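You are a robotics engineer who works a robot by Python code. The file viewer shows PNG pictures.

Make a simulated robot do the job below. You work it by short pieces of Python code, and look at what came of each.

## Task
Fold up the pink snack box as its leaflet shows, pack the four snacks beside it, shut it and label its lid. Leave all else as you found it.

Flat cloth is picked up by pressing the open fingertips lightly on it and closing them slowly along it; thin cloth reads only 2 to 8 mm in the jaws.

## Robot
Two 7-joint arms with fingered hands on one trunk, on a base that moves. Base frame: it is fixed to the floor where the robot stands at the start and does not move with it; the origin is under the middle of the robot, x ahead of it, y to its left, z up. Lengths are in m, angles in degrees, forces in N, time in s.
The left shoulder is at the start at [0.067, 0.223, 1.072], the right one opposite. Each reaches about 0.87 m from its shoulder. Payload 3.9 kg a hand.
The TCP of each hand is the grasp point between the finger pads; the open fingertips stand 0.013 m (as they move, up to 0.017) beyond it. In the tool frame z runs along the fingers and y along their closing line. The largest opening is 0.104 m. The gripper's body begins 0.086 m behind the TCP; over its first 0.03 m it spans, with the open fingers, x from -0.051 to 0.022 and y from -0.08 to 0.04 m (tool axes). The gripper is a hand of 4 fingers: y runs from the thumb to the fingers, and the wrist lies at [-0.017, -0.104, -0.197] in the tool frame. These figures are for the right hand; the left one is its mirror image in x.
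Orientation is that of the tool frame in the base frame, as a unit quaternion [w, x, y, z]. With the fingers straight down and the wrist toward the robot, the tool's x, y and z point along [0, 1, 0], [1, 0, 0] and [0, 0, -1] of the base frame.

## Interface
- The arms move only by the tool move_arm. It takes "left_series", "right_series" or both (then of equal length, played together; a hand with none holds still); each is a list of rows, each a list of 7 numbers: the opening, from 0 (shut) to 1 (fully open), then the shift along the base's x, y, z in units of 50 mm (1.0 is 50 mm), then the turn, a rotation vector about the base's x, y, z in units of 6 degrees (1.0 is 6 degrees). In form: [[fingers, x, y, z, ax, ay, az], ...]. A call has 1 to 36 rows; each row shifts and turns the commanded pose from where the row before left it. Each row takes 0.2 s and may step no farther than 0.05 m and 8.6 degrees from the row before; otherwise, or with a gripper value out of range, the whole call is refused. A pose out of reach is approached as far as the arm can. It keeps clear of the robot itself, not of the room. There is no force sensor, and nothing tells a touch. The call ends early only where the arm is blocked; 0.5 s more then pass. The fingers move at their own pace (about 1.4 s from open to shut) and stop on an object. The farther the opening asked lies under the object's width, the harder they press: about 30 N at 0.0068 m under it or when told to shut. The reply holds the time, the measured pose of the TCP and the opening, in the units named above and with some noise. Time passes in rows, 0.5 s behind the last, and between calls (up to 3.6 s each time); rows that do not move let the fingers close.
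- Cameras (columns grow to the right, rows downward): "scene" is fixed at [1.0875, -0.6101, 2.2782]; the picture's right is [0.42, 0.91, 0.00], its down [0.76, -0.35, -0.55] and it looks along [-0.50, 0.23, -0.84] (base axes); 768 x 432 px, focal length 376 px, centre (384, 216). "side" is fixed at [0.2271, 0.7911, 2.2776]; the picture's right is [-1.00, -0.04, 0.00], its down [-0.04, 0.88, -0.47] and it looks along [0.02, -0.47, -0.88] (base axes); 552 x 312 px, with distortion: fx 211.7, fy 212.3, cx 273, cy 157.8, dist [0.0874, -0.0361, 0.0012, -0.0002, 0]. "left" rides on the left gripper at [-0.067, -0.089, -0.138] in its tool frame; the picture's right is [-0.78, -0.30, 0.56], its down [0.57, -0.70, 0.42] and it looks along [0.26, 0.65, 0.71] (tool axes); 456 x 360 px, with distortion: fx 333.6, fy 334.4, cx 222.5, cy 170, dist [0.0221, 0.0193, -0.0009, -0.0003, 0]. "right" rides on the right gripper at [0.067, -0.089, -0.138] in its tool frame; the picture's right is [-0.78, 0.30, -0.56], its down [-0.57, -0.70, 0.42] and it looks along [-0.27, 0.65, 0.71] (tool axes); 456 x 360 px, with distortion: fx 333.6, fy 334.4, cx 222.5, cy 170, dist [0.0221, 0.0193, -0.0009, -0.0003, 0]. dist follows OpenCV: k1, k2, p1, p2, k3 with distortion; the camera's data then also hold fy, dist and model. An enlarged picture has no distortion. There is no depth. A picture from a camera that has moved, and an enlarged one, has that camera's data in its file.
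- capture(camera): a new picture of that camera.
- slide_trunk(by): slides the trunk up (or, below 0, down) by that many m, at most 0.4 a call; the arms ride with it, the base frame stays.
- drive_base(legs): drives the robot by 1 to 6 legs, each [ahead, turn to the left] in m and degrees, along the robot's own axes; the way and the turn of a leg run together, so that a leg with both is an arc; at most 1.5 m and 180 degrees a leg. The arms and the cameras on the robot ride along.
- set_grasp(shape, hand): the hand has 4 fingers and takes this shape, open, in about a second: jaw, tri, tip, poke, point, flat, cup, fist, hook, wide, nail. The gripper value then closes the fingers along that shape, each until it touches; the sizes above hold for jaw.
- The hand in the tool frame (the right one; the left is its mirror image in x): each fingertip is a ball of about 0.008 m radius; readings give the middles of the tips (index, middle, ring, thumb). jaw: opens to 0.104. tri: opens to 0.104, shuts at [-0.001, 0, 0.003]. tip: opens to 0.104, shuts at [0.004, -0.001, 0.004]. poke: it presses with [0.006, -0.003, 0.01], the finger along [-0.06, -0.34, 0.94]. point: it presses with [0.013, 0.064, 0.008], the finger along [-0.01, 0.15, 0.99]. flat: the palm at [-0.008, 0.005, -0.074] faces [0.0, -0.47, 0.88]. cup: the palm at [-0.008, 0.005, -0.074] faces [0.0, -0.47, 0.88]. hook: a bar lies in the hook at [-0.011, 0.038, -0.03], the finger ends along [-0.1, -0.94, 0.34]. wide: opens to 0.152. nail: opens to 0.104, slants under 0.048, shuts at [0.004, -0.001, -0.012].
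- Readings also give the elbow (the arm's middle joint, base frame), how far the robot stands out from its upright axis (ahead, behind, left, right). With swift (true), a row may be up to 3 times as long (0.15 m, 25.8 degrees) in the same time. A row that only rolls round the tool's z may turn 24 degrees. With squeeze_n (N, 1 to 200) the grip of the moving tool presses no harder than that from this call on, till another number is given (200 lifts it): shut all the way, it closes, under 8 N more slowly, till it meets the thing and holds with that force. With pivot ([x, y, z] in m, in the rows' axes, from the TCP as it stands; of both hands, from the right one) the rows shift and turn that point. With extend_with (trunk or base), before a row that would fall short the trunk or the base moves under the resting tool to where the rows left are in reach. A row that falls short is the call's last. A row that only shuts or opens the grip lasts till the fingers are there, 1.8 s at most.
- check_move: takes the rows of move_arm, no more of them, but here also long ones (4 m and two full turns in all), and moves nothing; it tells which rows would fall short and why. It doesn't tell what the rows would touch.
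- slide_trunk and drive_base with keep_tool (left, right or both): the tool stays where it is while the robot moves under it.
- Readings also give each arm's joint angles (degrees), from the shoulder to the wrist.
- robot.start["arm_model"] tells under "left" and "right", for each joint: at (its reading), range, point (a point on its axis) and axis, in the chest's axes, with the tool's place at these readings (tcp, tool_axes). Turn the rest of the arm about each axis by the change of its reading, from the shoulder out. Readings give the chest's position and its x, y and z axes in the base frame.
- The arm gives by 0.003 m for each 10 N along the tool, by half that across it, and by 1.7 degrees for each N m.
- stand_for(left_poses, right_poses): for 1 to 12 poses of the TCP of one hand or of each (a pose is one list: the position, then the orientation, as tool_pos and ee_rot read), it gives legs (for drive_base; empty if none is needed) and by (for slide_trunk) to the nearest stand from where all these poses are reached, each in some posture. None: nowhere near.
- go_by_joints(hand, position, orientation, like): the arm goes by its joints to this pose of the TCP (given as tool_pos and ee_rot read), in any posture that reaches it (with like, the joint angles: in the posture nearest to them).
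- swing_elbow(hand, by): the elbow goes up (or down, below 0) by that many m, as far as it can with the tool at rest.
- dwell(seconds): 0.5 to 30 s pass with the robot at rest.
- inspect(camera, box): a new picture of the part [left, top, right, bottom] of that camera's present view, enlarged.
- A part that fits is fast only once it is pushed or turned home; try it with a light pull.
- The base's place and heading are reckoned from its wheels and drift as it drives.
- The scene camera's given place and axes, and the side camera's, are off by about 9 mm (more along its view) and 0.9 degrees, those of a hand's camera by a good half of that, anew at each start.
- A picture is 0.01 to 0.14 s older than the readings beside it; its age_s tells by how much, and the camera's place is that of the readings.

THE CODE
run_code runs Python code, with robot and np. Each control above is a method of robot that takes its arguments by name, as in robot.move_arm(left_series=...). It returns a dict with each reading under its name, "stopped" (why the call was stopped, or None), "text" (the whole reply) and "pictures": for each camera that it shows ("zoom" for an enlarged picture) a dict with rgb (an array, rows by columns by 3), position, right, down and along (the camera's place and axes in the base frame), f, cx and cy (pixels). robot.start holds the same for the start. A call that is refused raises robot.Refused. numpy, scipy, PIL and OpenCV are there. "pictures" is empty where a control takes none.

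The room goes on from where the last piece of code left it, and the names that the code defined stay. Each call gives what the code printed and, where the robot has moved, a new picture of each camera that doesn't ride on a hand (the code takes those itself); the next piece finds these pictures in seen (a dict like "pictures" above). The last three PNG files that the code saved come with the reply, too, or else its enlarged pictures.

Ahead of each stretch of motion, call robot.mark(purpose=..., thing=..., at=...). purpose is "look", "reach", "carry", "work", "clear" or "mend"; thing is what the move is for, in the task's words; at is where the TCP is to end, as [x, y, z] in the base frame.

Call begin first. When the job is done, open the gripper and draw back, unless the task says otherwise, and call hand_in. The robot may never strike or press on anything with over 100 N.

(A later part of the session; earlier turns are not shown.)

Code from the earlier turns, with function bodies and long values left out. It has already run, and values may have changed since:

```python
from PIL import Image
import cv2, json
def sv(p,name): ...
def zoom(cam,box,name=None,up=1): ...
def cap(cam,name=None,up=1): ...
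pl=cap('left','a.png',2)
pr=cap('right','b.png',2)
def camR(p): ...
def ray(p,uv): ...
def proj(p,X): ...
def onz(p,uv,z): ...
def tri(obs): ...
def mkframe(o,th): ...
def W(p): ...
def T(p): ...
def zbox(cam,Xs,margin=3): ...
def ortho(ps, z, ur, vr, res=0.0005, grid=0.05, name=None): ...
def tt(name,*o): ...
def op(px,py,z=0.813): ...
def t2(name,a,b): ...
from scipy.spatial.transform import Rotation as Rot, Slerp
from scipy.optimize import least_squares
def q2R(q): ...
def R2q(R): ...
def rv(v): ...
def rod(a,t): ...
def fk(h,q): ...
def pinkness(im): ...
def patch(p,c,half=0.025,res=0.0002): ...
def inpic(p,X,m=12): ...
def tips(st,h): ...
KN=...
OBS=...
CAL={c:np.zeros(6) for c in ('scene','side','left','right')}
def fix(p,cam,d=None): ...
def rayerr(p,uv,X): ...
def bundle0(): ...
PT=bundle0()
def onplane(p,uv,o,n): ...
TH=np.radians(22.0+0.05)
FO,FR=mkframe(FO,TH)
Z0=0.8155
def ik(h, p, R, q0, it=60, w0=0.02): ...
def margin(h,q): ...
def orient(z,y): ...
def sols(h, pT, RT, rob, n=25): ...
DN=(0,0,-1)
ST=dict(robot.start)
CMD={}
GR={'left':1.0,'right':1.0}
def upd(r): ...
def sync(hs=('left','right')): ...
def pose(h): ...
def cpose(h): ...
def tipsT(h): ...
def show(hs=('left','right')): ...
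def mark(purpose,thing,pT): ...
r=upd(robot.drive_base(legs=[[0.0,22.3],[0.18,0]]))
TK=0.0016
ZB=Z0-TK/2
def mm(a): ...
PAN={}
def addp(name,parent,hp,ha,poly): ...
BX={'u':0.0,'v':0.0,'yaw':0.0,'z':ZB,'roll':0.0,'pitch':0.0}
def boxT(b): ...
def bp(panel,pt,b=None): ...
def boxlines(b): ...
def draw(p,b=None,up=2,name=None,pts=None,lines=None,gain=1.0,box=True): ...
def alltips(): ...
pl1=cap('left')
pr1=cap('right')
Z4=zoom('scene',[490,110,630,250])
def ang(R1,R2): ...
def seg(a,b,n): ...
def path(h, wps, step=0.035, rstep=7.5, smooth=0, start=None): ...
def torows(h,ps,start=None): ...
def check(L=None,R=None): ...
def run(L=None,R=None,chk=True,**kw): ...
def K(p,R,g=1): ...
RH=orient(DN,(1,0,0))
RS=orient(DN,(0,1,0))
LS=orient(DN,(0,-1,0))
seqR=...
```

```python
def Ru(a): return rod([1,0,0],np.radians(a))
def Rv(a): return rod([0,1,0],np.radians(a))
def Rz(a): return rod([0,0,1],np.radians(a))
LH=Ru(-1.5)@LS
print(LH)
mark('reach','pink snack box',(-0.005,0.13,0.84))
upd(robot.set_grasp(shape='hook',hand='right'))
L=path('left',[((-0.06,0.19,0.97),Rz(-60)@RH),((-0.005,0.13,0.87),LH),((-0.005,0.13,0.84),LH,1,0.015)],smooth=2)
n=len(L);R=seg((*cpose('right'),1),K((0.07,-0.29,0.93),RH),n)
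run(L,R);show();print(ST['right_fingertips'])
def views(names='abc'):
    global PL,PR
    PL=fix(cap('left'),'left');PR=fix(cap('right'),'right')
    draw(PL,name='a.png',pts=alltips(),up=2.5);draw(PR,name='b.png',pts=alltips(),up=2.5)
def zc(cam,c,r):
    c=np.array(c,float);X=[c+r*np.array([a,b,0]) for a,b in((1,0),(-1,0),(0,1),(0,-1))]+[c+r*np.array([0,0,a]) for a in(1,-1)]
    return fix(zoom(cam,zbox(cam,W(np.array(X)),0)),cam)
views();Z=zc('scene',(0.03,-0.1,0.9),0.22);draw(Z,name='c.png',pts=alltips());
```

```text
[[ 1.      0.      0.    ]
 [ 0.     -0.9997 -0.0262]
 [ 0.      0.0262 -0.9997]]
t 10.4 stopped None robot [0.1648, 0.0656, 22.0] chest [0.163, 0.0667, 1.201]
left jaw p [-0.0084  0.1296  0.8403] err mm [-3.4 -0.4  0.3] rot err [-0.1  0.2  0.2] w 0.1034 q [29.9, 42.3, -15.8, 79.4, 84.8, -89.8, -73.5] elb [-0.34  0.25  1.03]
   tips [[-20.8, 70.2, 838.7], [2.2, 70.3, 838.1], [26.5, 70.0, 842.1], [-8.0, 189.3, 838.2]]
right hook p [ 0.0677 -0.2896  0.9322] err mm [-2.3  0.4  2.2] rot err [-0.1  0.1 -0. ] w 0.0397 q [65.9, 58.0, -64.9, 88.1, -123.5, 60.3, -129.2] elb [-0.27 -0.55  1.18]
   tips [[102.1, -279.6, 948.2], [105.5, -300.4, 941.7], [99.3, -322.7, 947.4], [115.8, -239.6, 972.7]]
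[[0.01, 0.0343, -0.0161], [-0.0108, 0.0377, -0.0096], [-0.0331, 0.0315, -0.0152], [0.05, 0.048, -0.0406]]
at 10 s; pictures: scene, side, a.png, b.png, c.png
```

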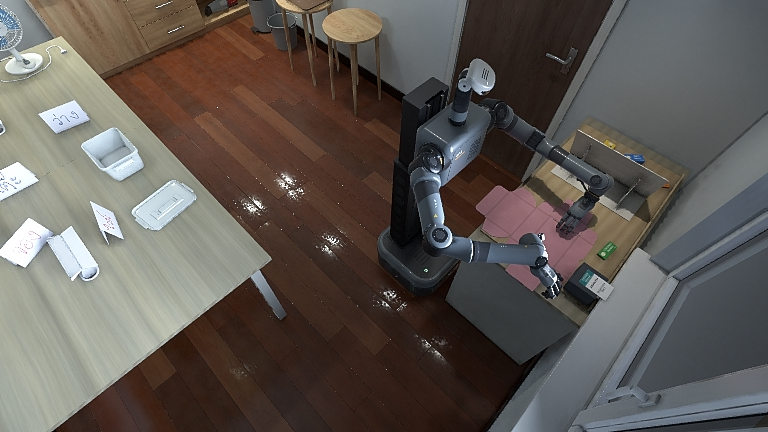

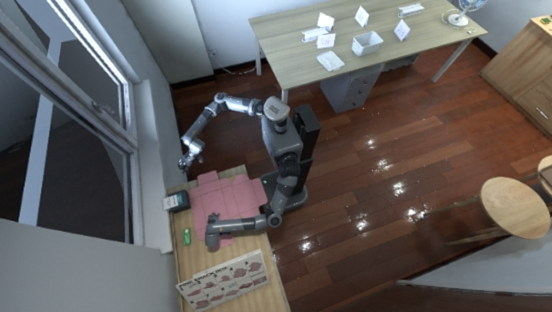

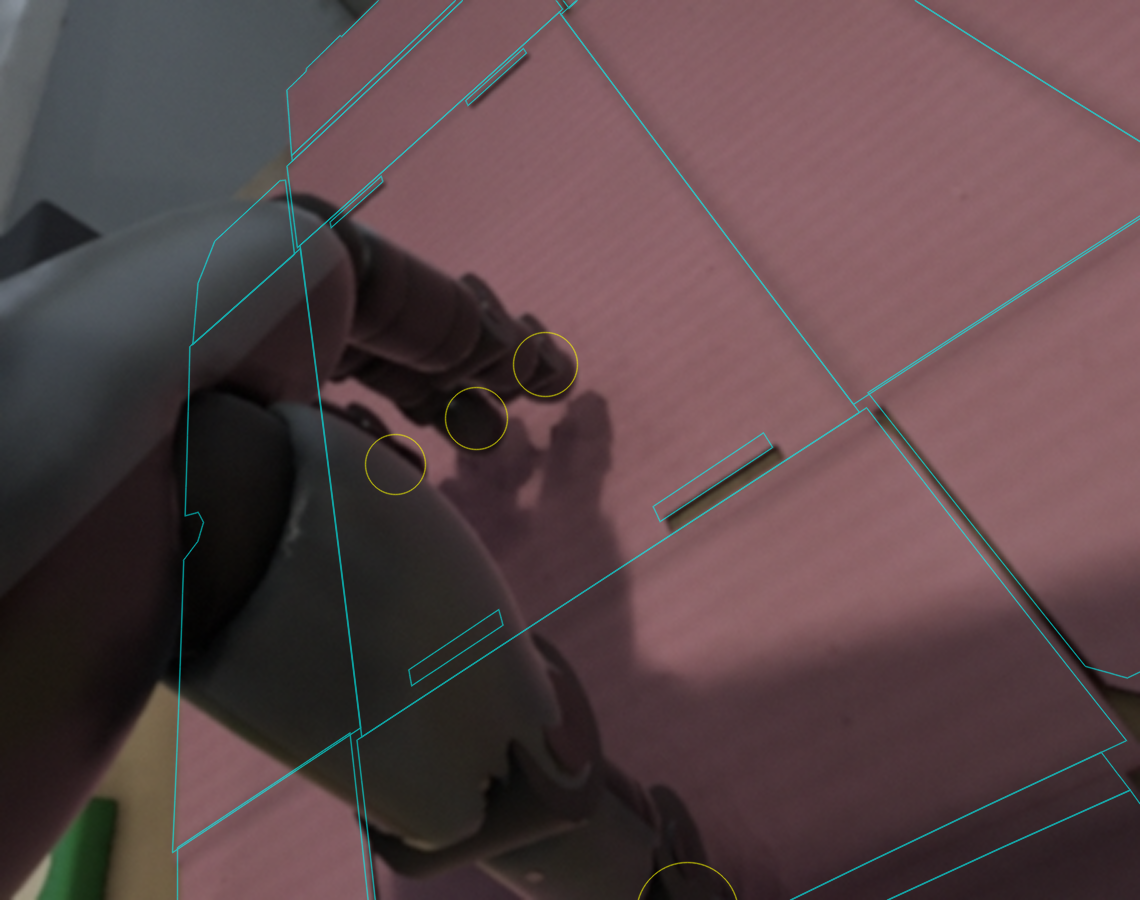

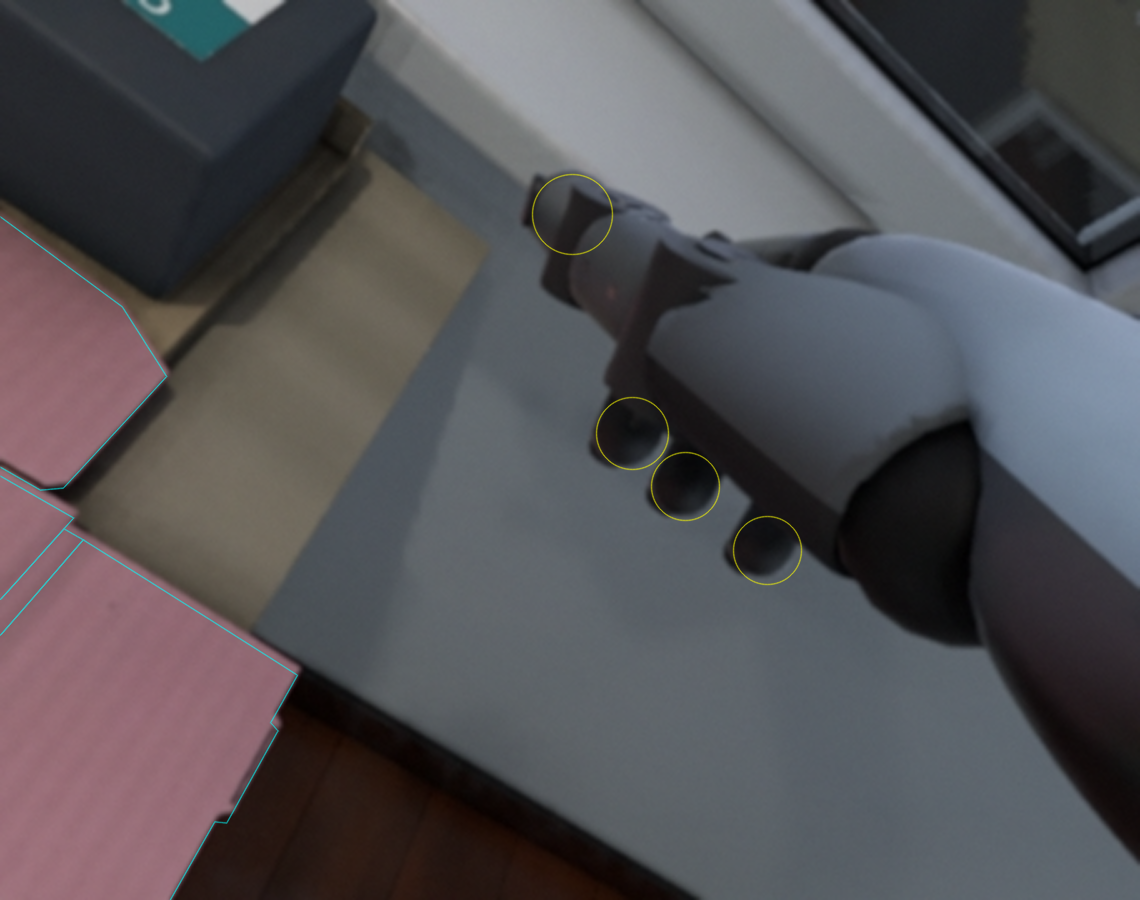

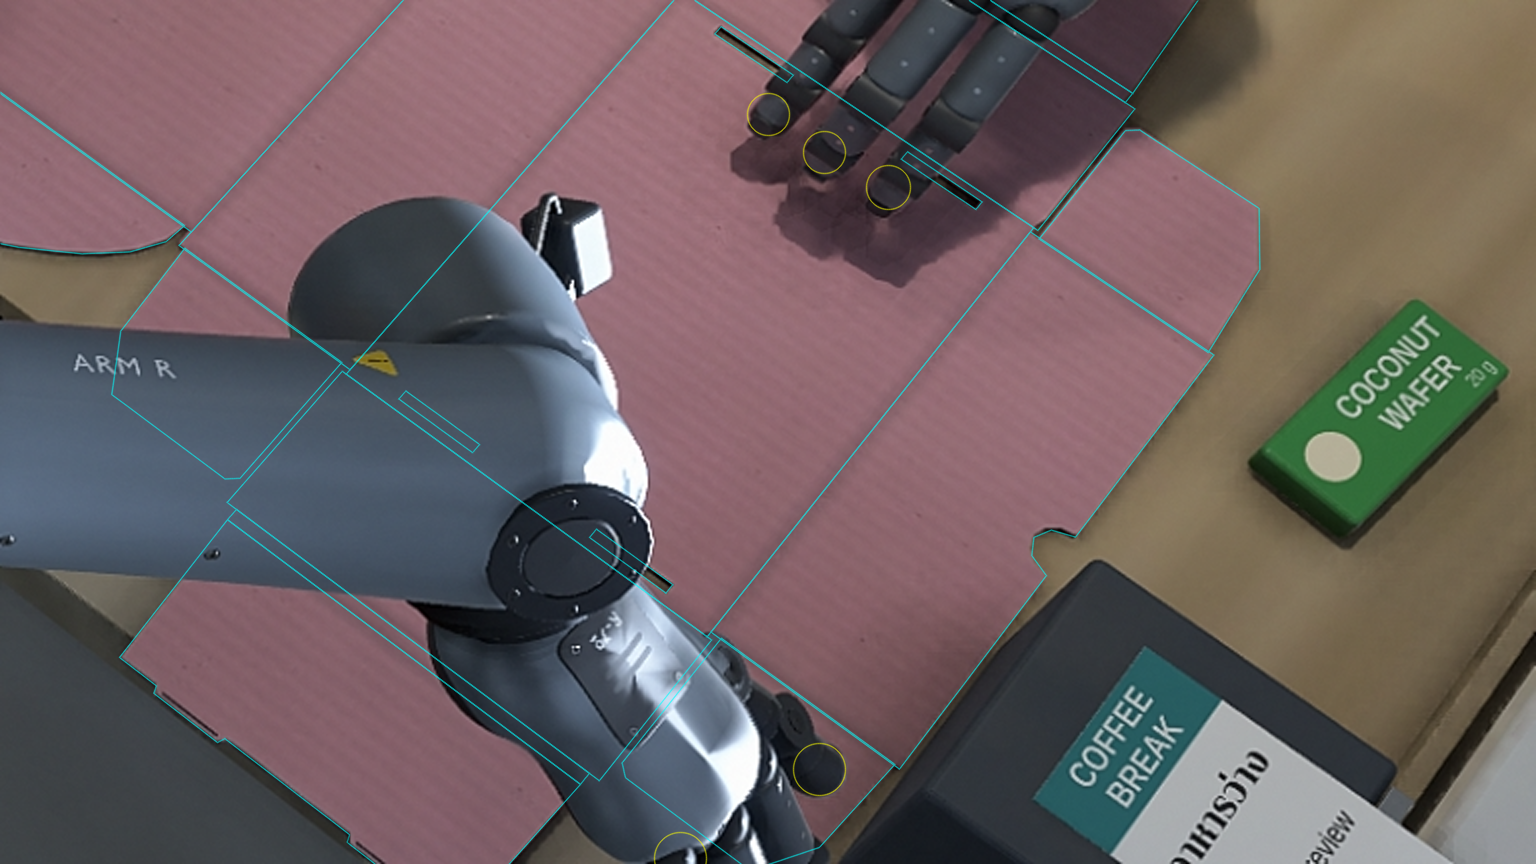

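```python
for i in range(5):
    r=robot.capture(camera='left');print(r['pictures']['left']['position'],r['pictures']['left']['along'],list(r.keys()))
def fkT(h):
    p,R,P,Ax=fk(h,ST[h+'_joint angles']);C=np.array(ST['chest axes']).T
    return T(np.array(ST['chest position'])+C@p)
print(fkT('left'),pose('left')[0],fkT('right'),pose('right')[0],ST['chest axes'])
```

```text
[0.4936 0.5995 0.975 ] [ 0.496  -0.5193 -0.6959] ['stopped', 'text', 'taken', 'pictures']
[0.4936 0.5995 0.975 ] [ 0.496  -0.5193 -0.6959] ['stopped', 'text', 'taken', 'pictures']
[0.4936 0.5995 0.975 ] [ 0.496  -0.5193 -0.6959] ['stopped', 'text', 'taken', 'pictures']
[0.4936 0.5995 0.975 ] [ 0.496  -0.5193 -0.6959] ['stopped', 'text', 'taken', 'pictures']
[0.4936 0.5995 0.975 ] [ 0.496  -0.5193 -0.6959] ['stopped', 'text', 'taken', 'pictures']
[-0.0087  0.13    0.8394] [-0.0084  0.1296  0.8403] [ 0.0659 -0.2888  0.9303] [ 0.0677 -0.2896  0.9322] [[0.9263, 0.3769, 0.0001], [-0.3769, 0.9263, -0.0001], [-0.0001, 0.0, 1.0]]
at 10 s; pictures: none, as the robot has not moved
```

```python
MOUNT={}
for h,p in (('left',pl),('right',pr)):
    R=q2R(robot.start[h+'_ee_rot']);print(h,R.T@(p['position']-robot.start[h+'_tool_pos']),camR(p)@R)
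pl2=cap('left');pr2=cap('right')
for h,p in (('left',pl2),('right',pr2)):
    R=q2R(ST[h+'_ee_rot']);print(h,R.T@(p['position']-ST[h+'_tool_pos']),camR(p)@R)
feat={'s1':(0.0391,-0.1091),'s2':(-0.0391,-0.1091),'s3':(0.0391,0.1091),'s4':(-0.0391,0.1091),'c1':(0.0682,-0.2663),'c2':(-0.0682,-0.2663),'c3':(0.0682,0.2663),'c4':(-0.0682,0.2663)}
tiles=[];INFO2=[]
for j,(cam,p0) in enumerate((('left',pl1),('right',pr1),('left',pl2),('right',pr2))):
    row=[];p=fix(p0,cam)
    for k,c in feat.items():
        if inpic(p,W([c[0],c[1],Z0]),3):
            im,U,V=patch(p,(c[0],c[1],Z0),0.02,0.0002);im=im.copy()
            for i in range(0,200,25): im[i,::4]=(0,255,255);im[::4,i]=(0,255,255)
            INFO2.append((j,cam,k,p0,p,c))
        else: im=np.zeros((200,200,3),np.uint8)
        row.append(im)
    tiles.append(np.hstack(row))
Image.fromarray(np.vstack(tiles)).save('a.png')
```

```text
left [-0.0675 -0.0868 -0.1384] [[-0.7749 -0.2975  0.5576]
 [ 0.5731 -0.7028  0.4215]
 [ 0.2665  0.6462  0.7151]]
right [ 0.0657 -0.0884 -0.1374] [[-0.7764  0.2966 -0.5561]
 [-0.5725 -0.7009  0.4254]
 [-0.2636  0.6486  0.714 ]]
left [-0.0658 -0.089  -0.137 ] [[-0.7749 -0.2971  0.558 ]
 [ 0.574  -0.7005  0.4241]
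 [ 0.2648  0.6489  0.7133]]
right [ 0.0662 -0.0894 -0.1372] [[-0.7743  0.2978 -0.5583]
 [-0.5753 -0.6987  0.4252]
 [-0.2635  0.6505  0.7124]]
at 10 s; pictures: a.png
```

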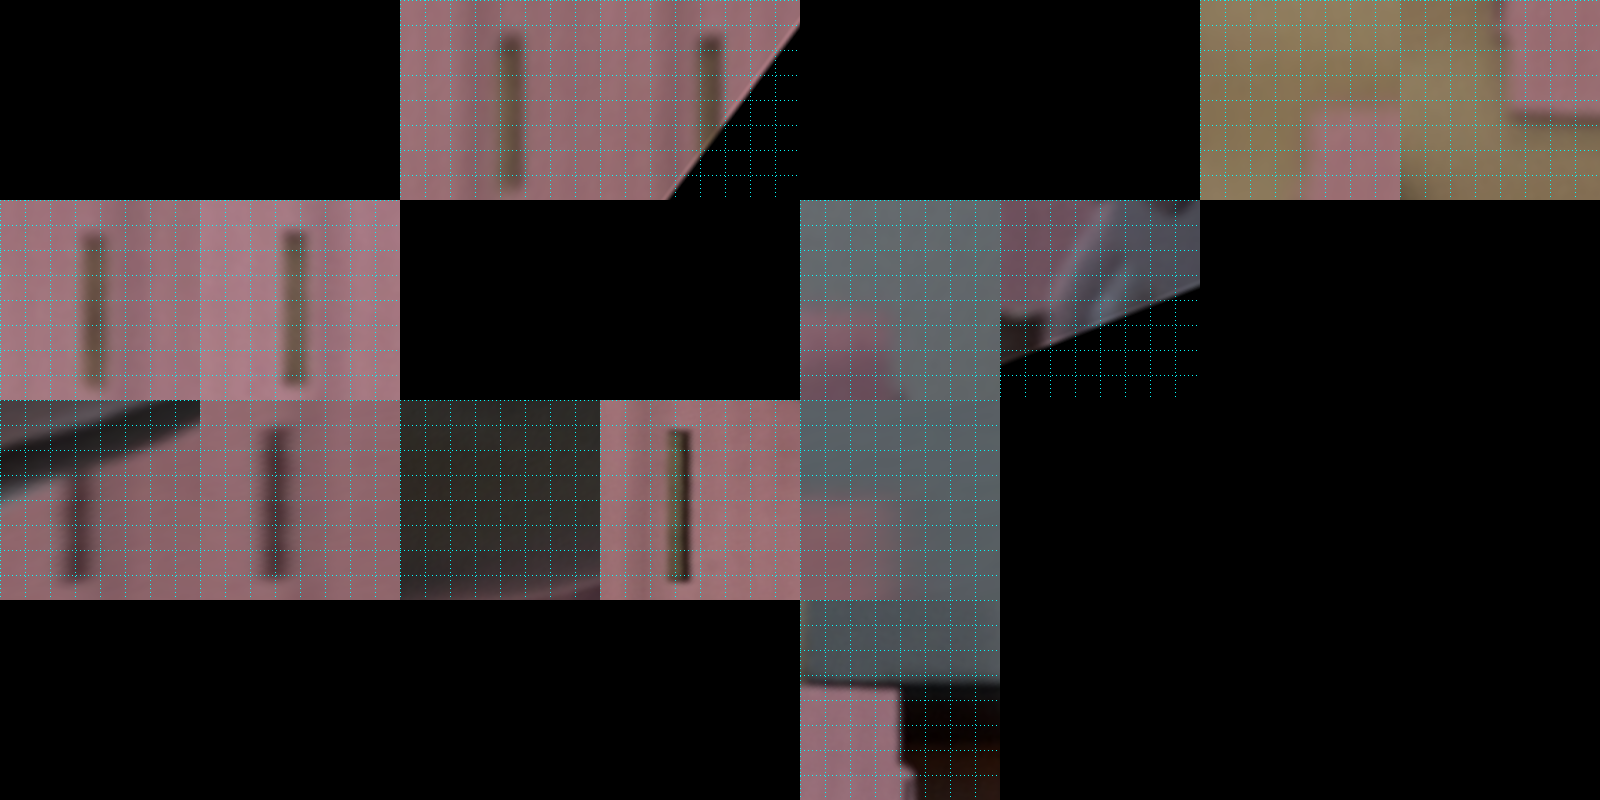

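```python
picks2={(0,'s3'):(112,112),(0,'c3'):(107,107),(0,'c4'):(107,112),(1,'s1'):(93,111),(1,'s2'):(94,108),(1,'c1'):(89,112),(2,'s2'):(75,103),(2,'s4'):(79,106),(2,'s1'):(77,105),(3,'c1'):(99,88)}
OBS2=[]
for j,cam,k,p0,p,c in INFO2:
    if (j,k) in picks2:
        x,y=picks2[(j,k)];X=W([c[0]+0.02-y*0.0002,c[1]+0.02-x*0.0002,Z0]);OBS2.append((cam,p0,proj(p,X)[0],k,0.0006))
MT={'left':np.array([-0.0668,-0.0888,-0.1378]),'right':np.array([0.0668,-0.0888,-0.1378])}
MR={'right':np.array([[-0.7752,0.2973,-0.5574],[-0.5738,-0.7008,0.4240],[-0.2646,0.6486,0.7137]])}
u_,s_,v_=np.linalg.svd(MR['right']);MR['right']=u_@v_
MR['left']=np.diag([-1,1,1])@MR['right']@np.diag([-1,1,1])
def camtcp(p,h):
    R=camR(p).T@MR[h];return p['position']-R@MT[h],R
print(T(camtcp(pl2,'left')[0]),T(camtcp(pr2,'right')[0]))
def bundle1():
    O=[o+(0,) for o in OBS if not(o[0] in('left','right') and o[3] in KN)]+[o+(1,) for o in OBS2]
    names=sorted({o[3] for o in O if o[3] not in KN});X0=[PT[n] for n in names];cams=list(CAL)
    ft=[('left',pl,(437,300),0),('left',pl,(380,339),1),('right',pr,(479,313),0),('right',pr,(533,353),1)]
    def res(x):
        d=x[:24].reshape(4,6);P=dict(zip(names,x[28:].reshape(-1,3)));P.update(KN);r=[]
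        od=x[25:28];r+=list(od/np.array([0.004,0.004,0.004]))
        for i,c in enumerate(cams):
            s=1 if i<2 else 0.6
            r+=list(d[i,:3]/(np.array([0.006,0.006,0.012])*s))+list(d[i,3:]/(np.radians(0.55)*s))
        for cam,p,uv,n,sg,ep in O:
            X=P[n]
            if ep: X=FO+rod([0,0,1],od[2])@(X-FO)+np.r_[od[:2],0]
            r+=list(rayerr(fix(p,cam,d[cams.index(cam)]),uv,X)/sg)
        for h,p,uv,i in ft:
            a,R=camtcp(p,h);r+=list(rayerr(fix(p,h,d[cams.index(h)]),np.array(uv)/2-0.25,a+R@np.array(robot.start[h+'_fingertips'][i]))/0.0006)
        for n in names:
            if n[0] in 'sc': r.append((P[n][2]-x[24])/(0.0002 if n[0]=='s' else 0.001))
        return np.array(r)
    s=least_squares(res,np.r_[np.zeros(24),0.815,0,0,0,np.ravel(X0)],x_scale=0.01);cov=np.linalg.inv(s.jac.T@s.jac)
    for i,c in enumerate(cams): CAL[c]=s.x[6*i:6*i+6];print(c,CAL[c][:3],np.degrees(CAL[c][3:]))
    print('z0',s.x[24],np.sqrt(cov[24,24]),'odo',s.x[25:28],'cost',s.cost,len(s.fun))
    P=dict(zip(names,s.x[28:].reshape(-1,3)))
    for n in names: print(n,T(P[n]))
    return P,s.x[25:28],s.x[24]
PT1,OD,Z0n=bundle1()
```

```text
[-0.0074  0.1297  0.8396] [ 0.0675 -0.29    0.9318]
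scene [-0.0061  0.0002 -0.0126] [ 0.434  -0.1882  1.1921]
side [-0.0032 -0.0008 -0.0042] [ 0.237  -0.2243 -0.1078]
left [-0.0038 -0.0015  0.0065] [0.4857 0.2435 0.1781]
right [-0.0047 -0.0008 -0.0034] [-0.7476 -0.3429 -0.0667]
z0 0.8136370415325153 0.0009348284119009407 odo [-0.0017 -0.0015  0.0016] cost 26.269163879887635 197
c1 [ 0.0714 -0.2665  0.8139]
c2 [-0.0659 -0.2665  0.8138]
c3 [0.0698 0.2678 0.8137]
c4 [-0.067   0.2678  0.8136]
f1 [0.2062 0.3947 1.0764]
f2 [-0.2136  0.3991  1.0747]
l1 [ 0.1799 -0.0655  0.8865]
l2 [ 0.1801 -0.1416  0.8864]
l3 [ 0.2943 -0.0657  0.8847]
l4 [ 0.294  -0.1415  0.8855]
s1 [ 0.0418 -0.1083  0.8136]
s2 [-0.0367 -0.1085  0.8136]
s3 [0.0413 0.1103 0.8136]
s4 [-0.0369  0.1104  0.8137]
at 10 s; pictures: none, as the robot has not moved
```

```python
FO0,FR0=mkframe(W([0.0023,0.0009,0]),TH-0.0015)
FO,FR=mkframe(FO0+np.r_[OD[:2],0],TH-0.0015+OD[2]);Z0=0.8137;TK=0.002;ZB=Z0-TK/2;BX['z']=ZB
def fix(p,cam,d=None):
    d=CAL[cam] if d is None else d
    q=dict(p);R=camR(p);pos=p['position']+d[:3]@R;R2=rv(d[3:])@R
    if cam in('scene','side'):
        M=FR@FR0.T;pos=FO+M@(pos-FO0);R2=R2@M.T
    q['position']=pos;q['right'],q['down'],q['along']=R2;q['cam']=cam;return q
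def precise(hs=('left','right')):
    for h in hs:
        a,R=camtcp(cap(h),h);ST[h+'_tool_pos']=a.tolist();ST[h+'_ee_rot']=R2q(R)
precise();sync();show()
mark('reach','pink snack box',(-0.005,0.13,0.822))
run(L=path('left',[((-0.005,0.13,0.8265),LH,1,0.007),((-0.005,0.13,0.8222),LH,1,0.003)]));precise();show(['left']);print(ST['left_fingertips'])
```

```text
t 10.4 stopped None robot [0.1648, 0.0656, 22.0] chest [0.163, 0.0667, 1.201]
left jaw p [-0.0076  0.1295  0.8396] err mm [0. 0. 0.] rot err [0. 0. 0.] w 0.1034 q [29.9, 42.3, -15.8, 79.4, 84.8, -89.8, -73.5] elb [-0.34  0.25  1.03]
   tips [[-20.0, 70.1, 838.0], [3.0, 70.2, 837.4], [27.4, 69.9, 841.5], [-7.2, 189.2, 837.5]]
right hook p [ 0.0673 -0.2902  0.9318] err mm [0. 0. 0.] rot err [0. 0. 0.] w 0.0397 q [65.9, 58.0, -64.9, 88.1, -123.5, 60.3, -129.2] elb [-0.27 -0.55  1.18]
   tips [[101.6, -280.2, 947.9], [105.0, -301.0, 941.5], [98.8, -323.3, 947.1], [115.2, -240.1, 972.4]]
t 11.6 stopped None robot [0.1648, 0.0656, 22.0] chest [0.163, 0.0656, 1.2011]
left jaw p [-0.0041  0.1302  0.8249] err mm [0.9 0.2 2.7] rot err [-0.2 -0.4  0.1] w 0.1036 q [30.0, 41.3, -16.5, 77.0, 84.0, -88.3, -75.9] elb [-0.34  0.25  1.03]
   tips [[-16.6, 70.8, 823.3], [6.4, 70.8, 823.0], [30.7, 70.4, 827.3], [-3.5, 189.8, 822.8]]
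[[-0.0126, 0.0593, 0.0033], [0.0104, 0.0593, 0.0038], [0.0347, 0.0598, -0.0003], [0.0006, -0.0597, 0.0004]]
at 12 s; pictures: scene, side
```

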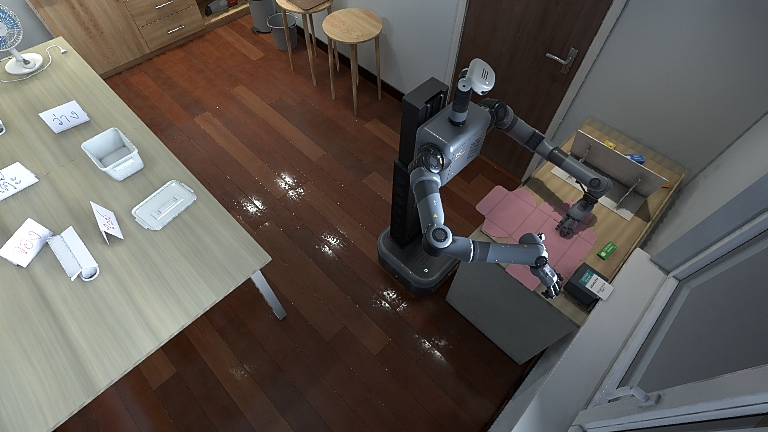

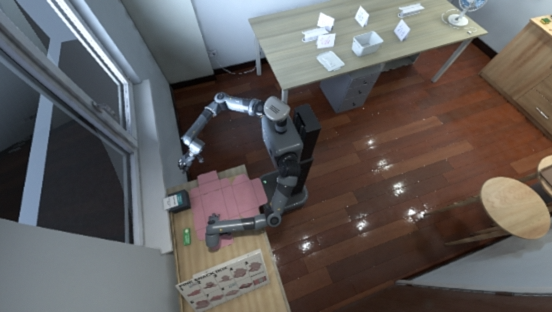

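```python
mark('work','pink snack box',(-0.055,-0.038,0.822))
L=path('left',[((-0.025,0.11,0.8222),LH,1,0.012),((-0.055,-0.038,0.8222),LH,1,0.018)],smooth=2)
run(L);precise();show()
BX.update(u=-0.05,v=-0.168)
views();Z=zc('side',(-0.1,-0.15,0.82),0.32);draw(Z,name='c.png',pts=alltips(),up=2.5);
```

```text
t 14.4 stopped None robot [0.1648, 0.0656, 22.0] chest [0.163, 0.0657, 1.201]
left jaw p [-0.0551 -0.0366  0.8255] err mm [-0.1  1.4  3.3] rot err [ 0.1 -0.5  0.1] w 0.0938 q [24.3, 33.1, -26.3, 99.4, 72.2, -80.6, -53.5] elb [-0.36  0.21  0.99]
   tips [[-67.5, -96.0, 823.6], [-44.5, -95.9, 823.3], [-20.2, -96.3, 827.6], [-55.9, 20.7, 822.7]]
right hook p [ 0.0671 -0.2899  0.9324] err mm [-0.2  0.3  0.5] rot err [-0.  -0.1 -0. ] w 0.0397 q [66.0, 58.0, -64.9, 88.1, -123.6, 60.3, -129.1] elb [-0.27 -0.55  1.18]
   tips [[101.3, -279.8, 948.5], [104.8, -300.7, 942.0], [98.6, -323.0, 947.7], [114.9, -239.8, 972.9]]
at 16 s; pictures: scene, side, a.png, b.png, c.png
```

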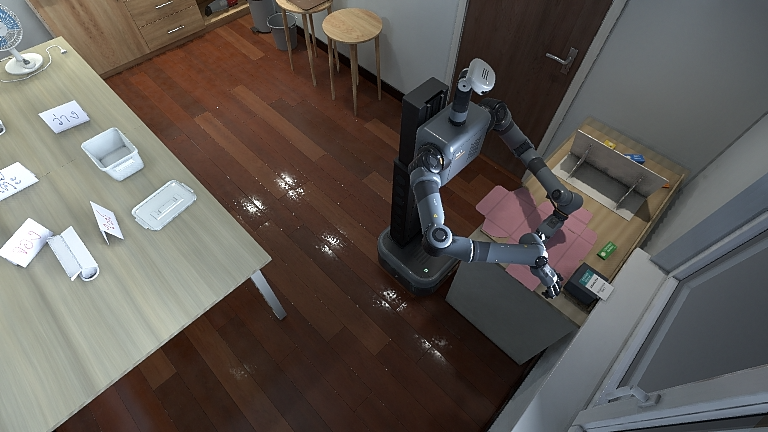

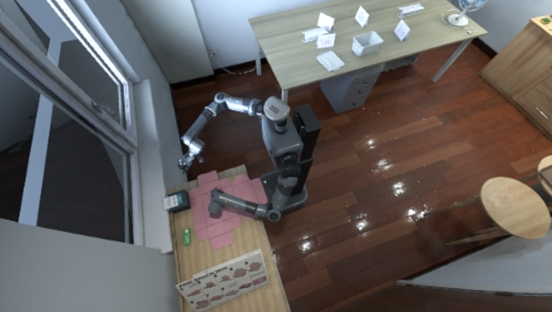

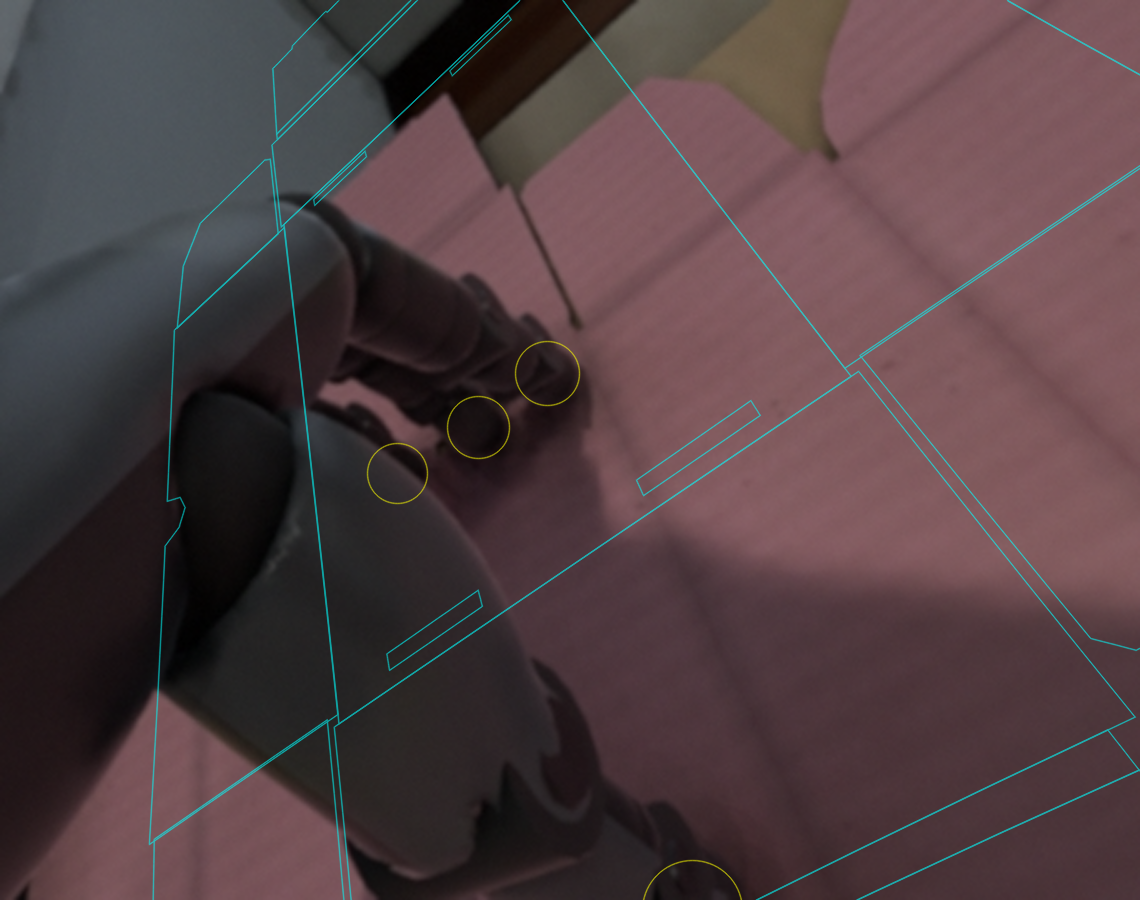

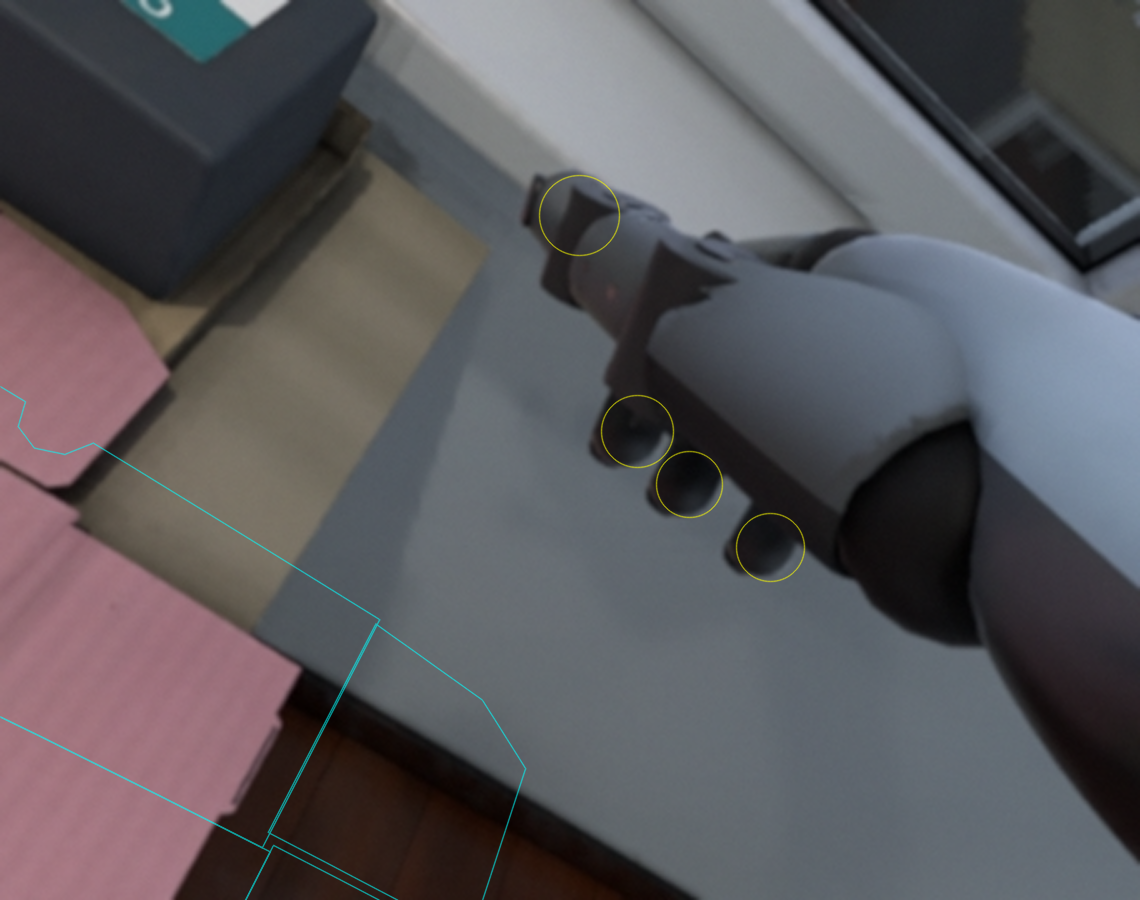

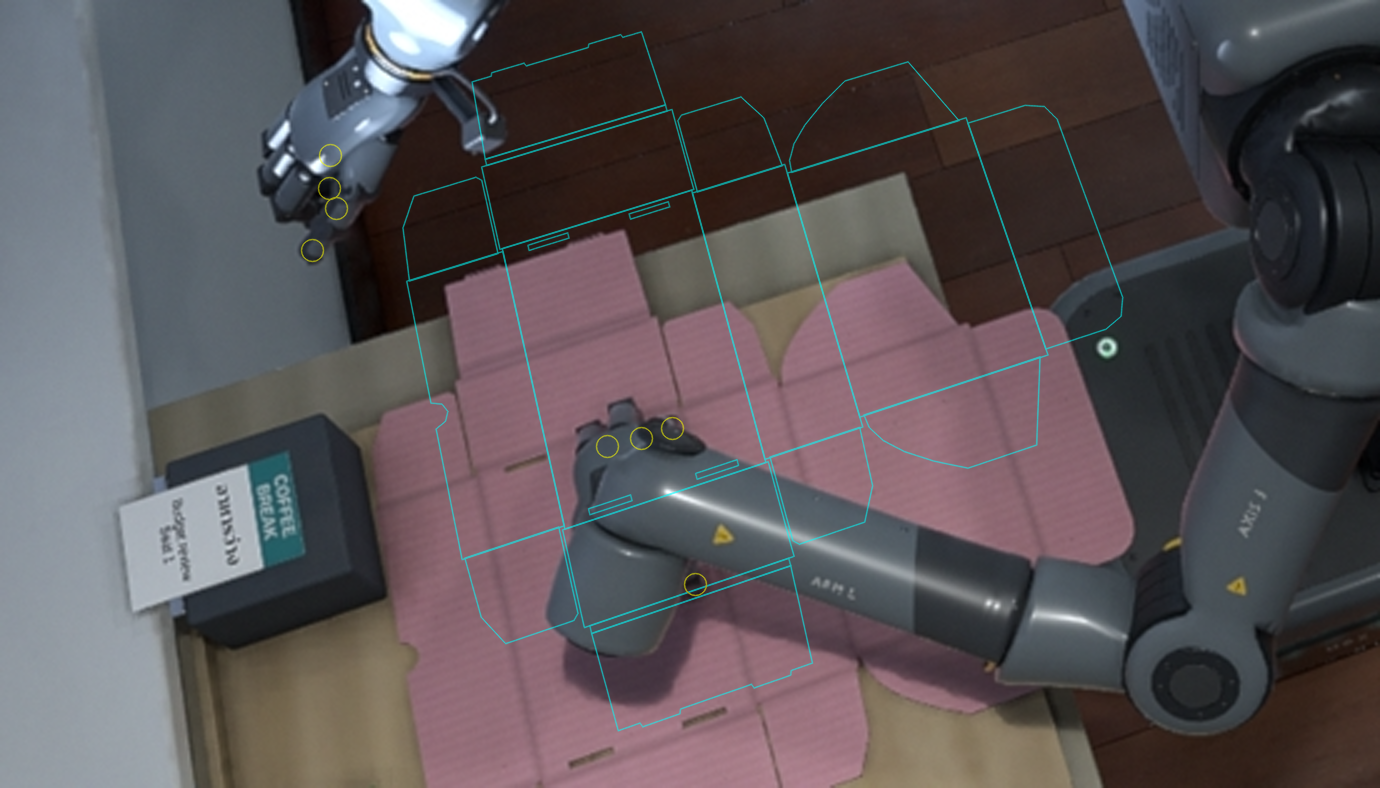

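```python
BX.update(u=0,v=0);Z0=0.8145;ZB=Z0-TK/2;BX['z']=ZB
RP=orient((0,1,0),(0,0,-1))
mark('mend','pink snack box',(-0.01,-0.288,ZB))
upd(robot.set_grasp(shape='jaw',hand='right'));GR['right']=1.0
w=Rot.from_matrix(RP@RH.T).as_rotvec()
R=path('right',[((0.02,-0.335,0.87),rv(0.6*w)@RH,0.4),((-0.01,-0.32,ZB+0.003),RP,0.25),((-0.01,-0.288,ZB),RP,0.25,0.016)],smooth=1)
run(R=R);precise();show();print(ST['right_fingertips'])
views();Z=zc('scene',(0,-0.26,0.82),0.15);draw(Z,name='c.png',pts=alltips());
```

```text
t 21.8 stopped None robot [0.1648, 0.0656, 22.0] chest [0.163, 0.0658, 1.201]
left jaw p [-0.054  -0.0392  0.8259] err mm [ 1.  -1.2  3.7] rot err [ 0.1 -0.5  0.1] w 0.0942 q [24.4, 33.1, -26.3, 99.4, 72.2, -80.6, -53.4] elb [-0.36  0.21  0.99]
   tips [[-66.4, -98.6, 824.0], [-43.4, -98.6, 823.7], [-19.2, -98.9, 828.0], [-54.6, 16.6, 822.6]]
right jaw p [-0.0088 -0.2868  0.8141] err mm [1.2 1.2 0.6] rot err [-0.1  0.2  0. ] w 0.0251 q [31.3, 45.4, -47.6, 56.4, -58.1, 67.0, -106.0] elb [-0.34 -0.55  1.03]
   tips [[0.1, -282.3, 792.8], [-20.2, -282.8, 794.5], [-39.5, -286.4, 792.8], [-8.5, -284.1, 836.6]]
[[0.009, 0.0213, 0.0045], [-0.0113, 0.0197, 0.004], [-0.0306, 0.0214, 0.0004], [0.0003, -0.0225, 0.0026]]
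at 23 s; pictures: scene, side, a.png, b.png, c.png
```

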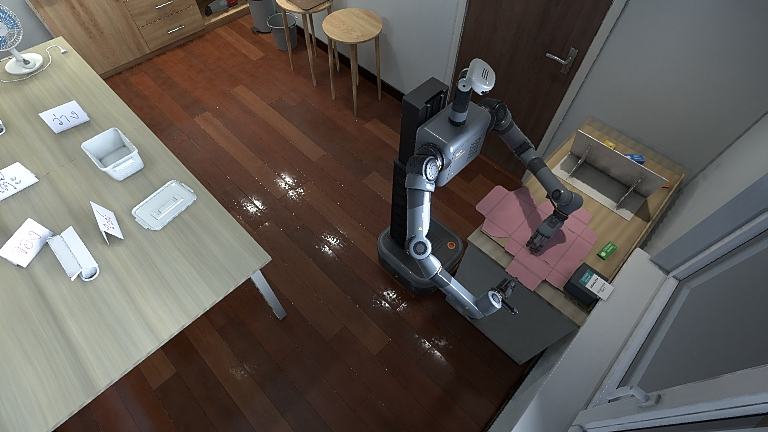

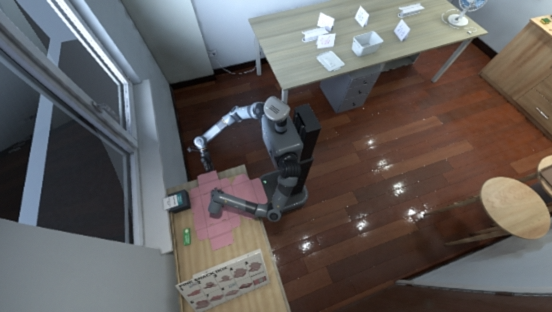

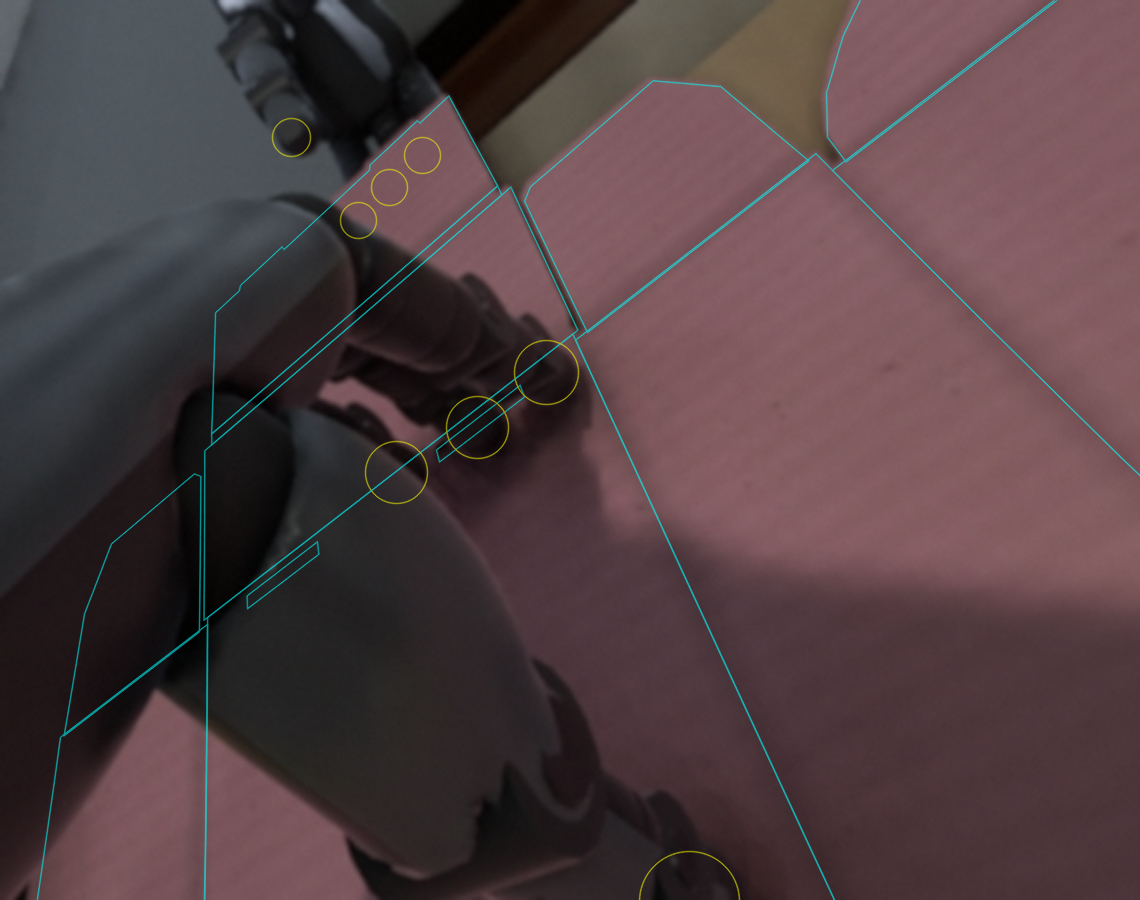

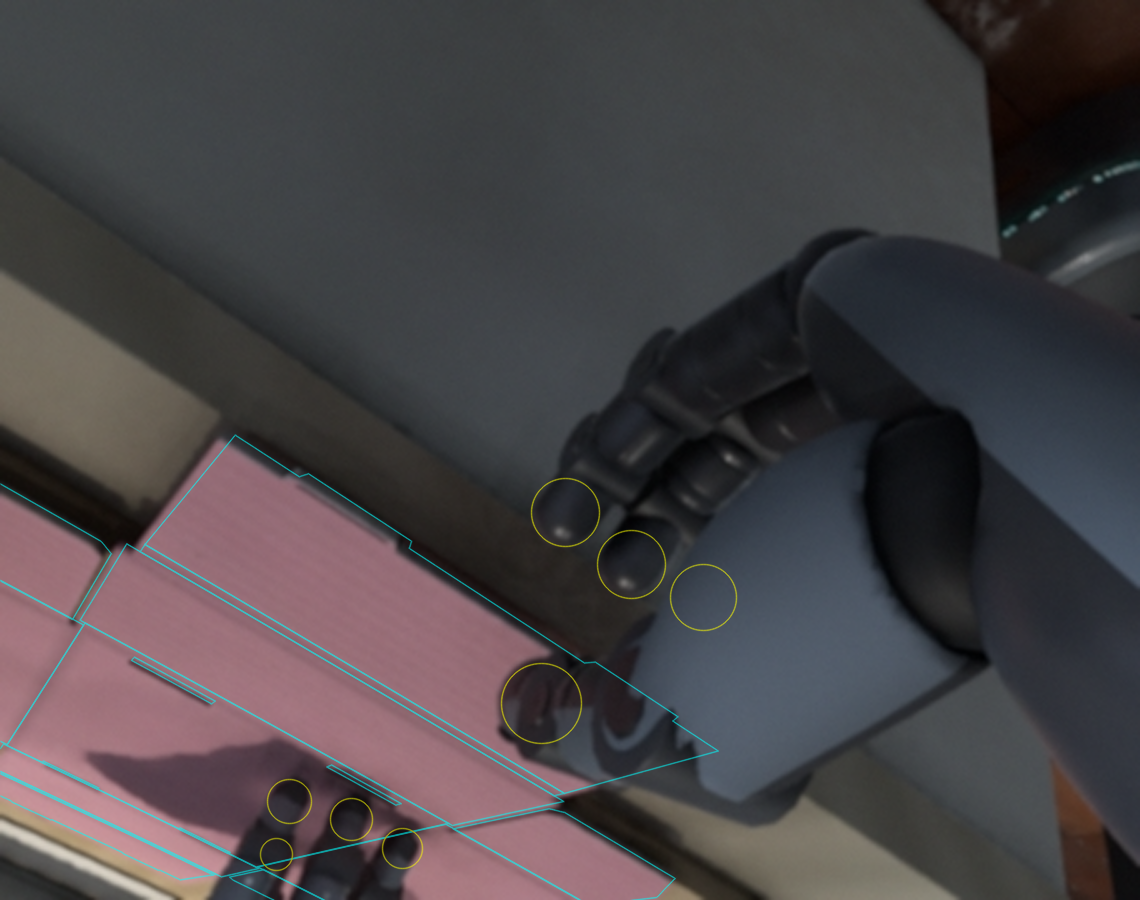

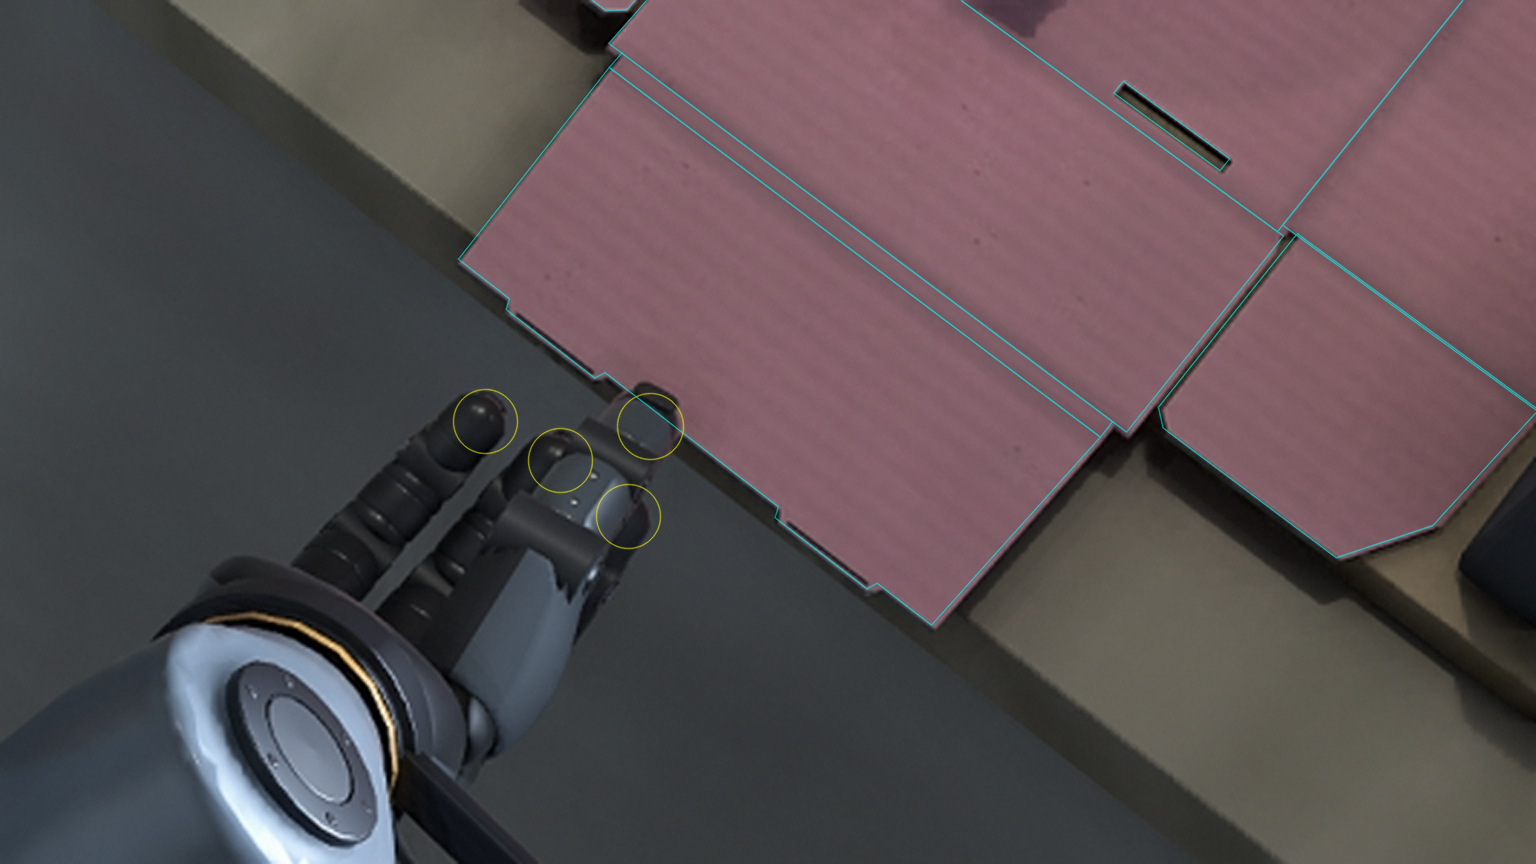

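```python
mark('mend','pink snack box',(-0.01,-0.259,0.826))
R=path('right',[((-0.01,-0.268,0.821),RP,0.22,0.012),((-0.01,-0.266,0.829),RP,0.18,0.008),((-0.01,-0.259,0.828),RP,0.14,0.008)])
R+=[K((-0.01,-0.259,0.826),RP,0.0)]*3
run(R=R,squeeze_n=15);show();print(ST['right_fingertips'])
views();Z=zc('scene',(0,-0.26,0.82),0.15);draw(Z,name='c.png',pts=alltips());
```

```text
t 25.4 stopped None robot [0.1648, 0.0657, 22.0] chest [0.1631, 0.0658, 1.201]
left jaw p [-0.0549 -0.0377  0.8258] err mm [0.1 0.3 3.6] rot err [ 0.2 -0.6  0.1] w 0.0947 q [24.3, 33.1, -26.3, 99.4, 72.2, -80.6, -53.5] elb [-0.36  0.21  0.99]
   tips [[-67.3, -97.1, 823.7], [-44.3, -97.1, 823.4], [-20.1, -97.4, 827.8], [-55.4, 18.1, 822.5]]
right jaw p [-0.0114 -0.2586  0.8261] err mm [-1.4  0.4  0.1] rot err [0.  0.  0.1] w 0.0125 q [31.9, 45.2, -48.2, 60.7, -59.6, 64.4, -101.6] elb [-0.34 -0.55  1.04]
   tips [[-3.7, -256.5, 814.7], [-21.7, -255.1, 815.1], [-41.0, -258.2, 814.7], [-9.8, -258.9, 829.7]]
[[0.0077, 0.0114, 0.0021], [-0.0103, 0.011, 0.0035], [-0.0296, 0.0114, 0.0004], [0.0016, -0.0036, -0.0003]]
at 27 s; pictures: scene, side, a.png, b.png, c.png
```

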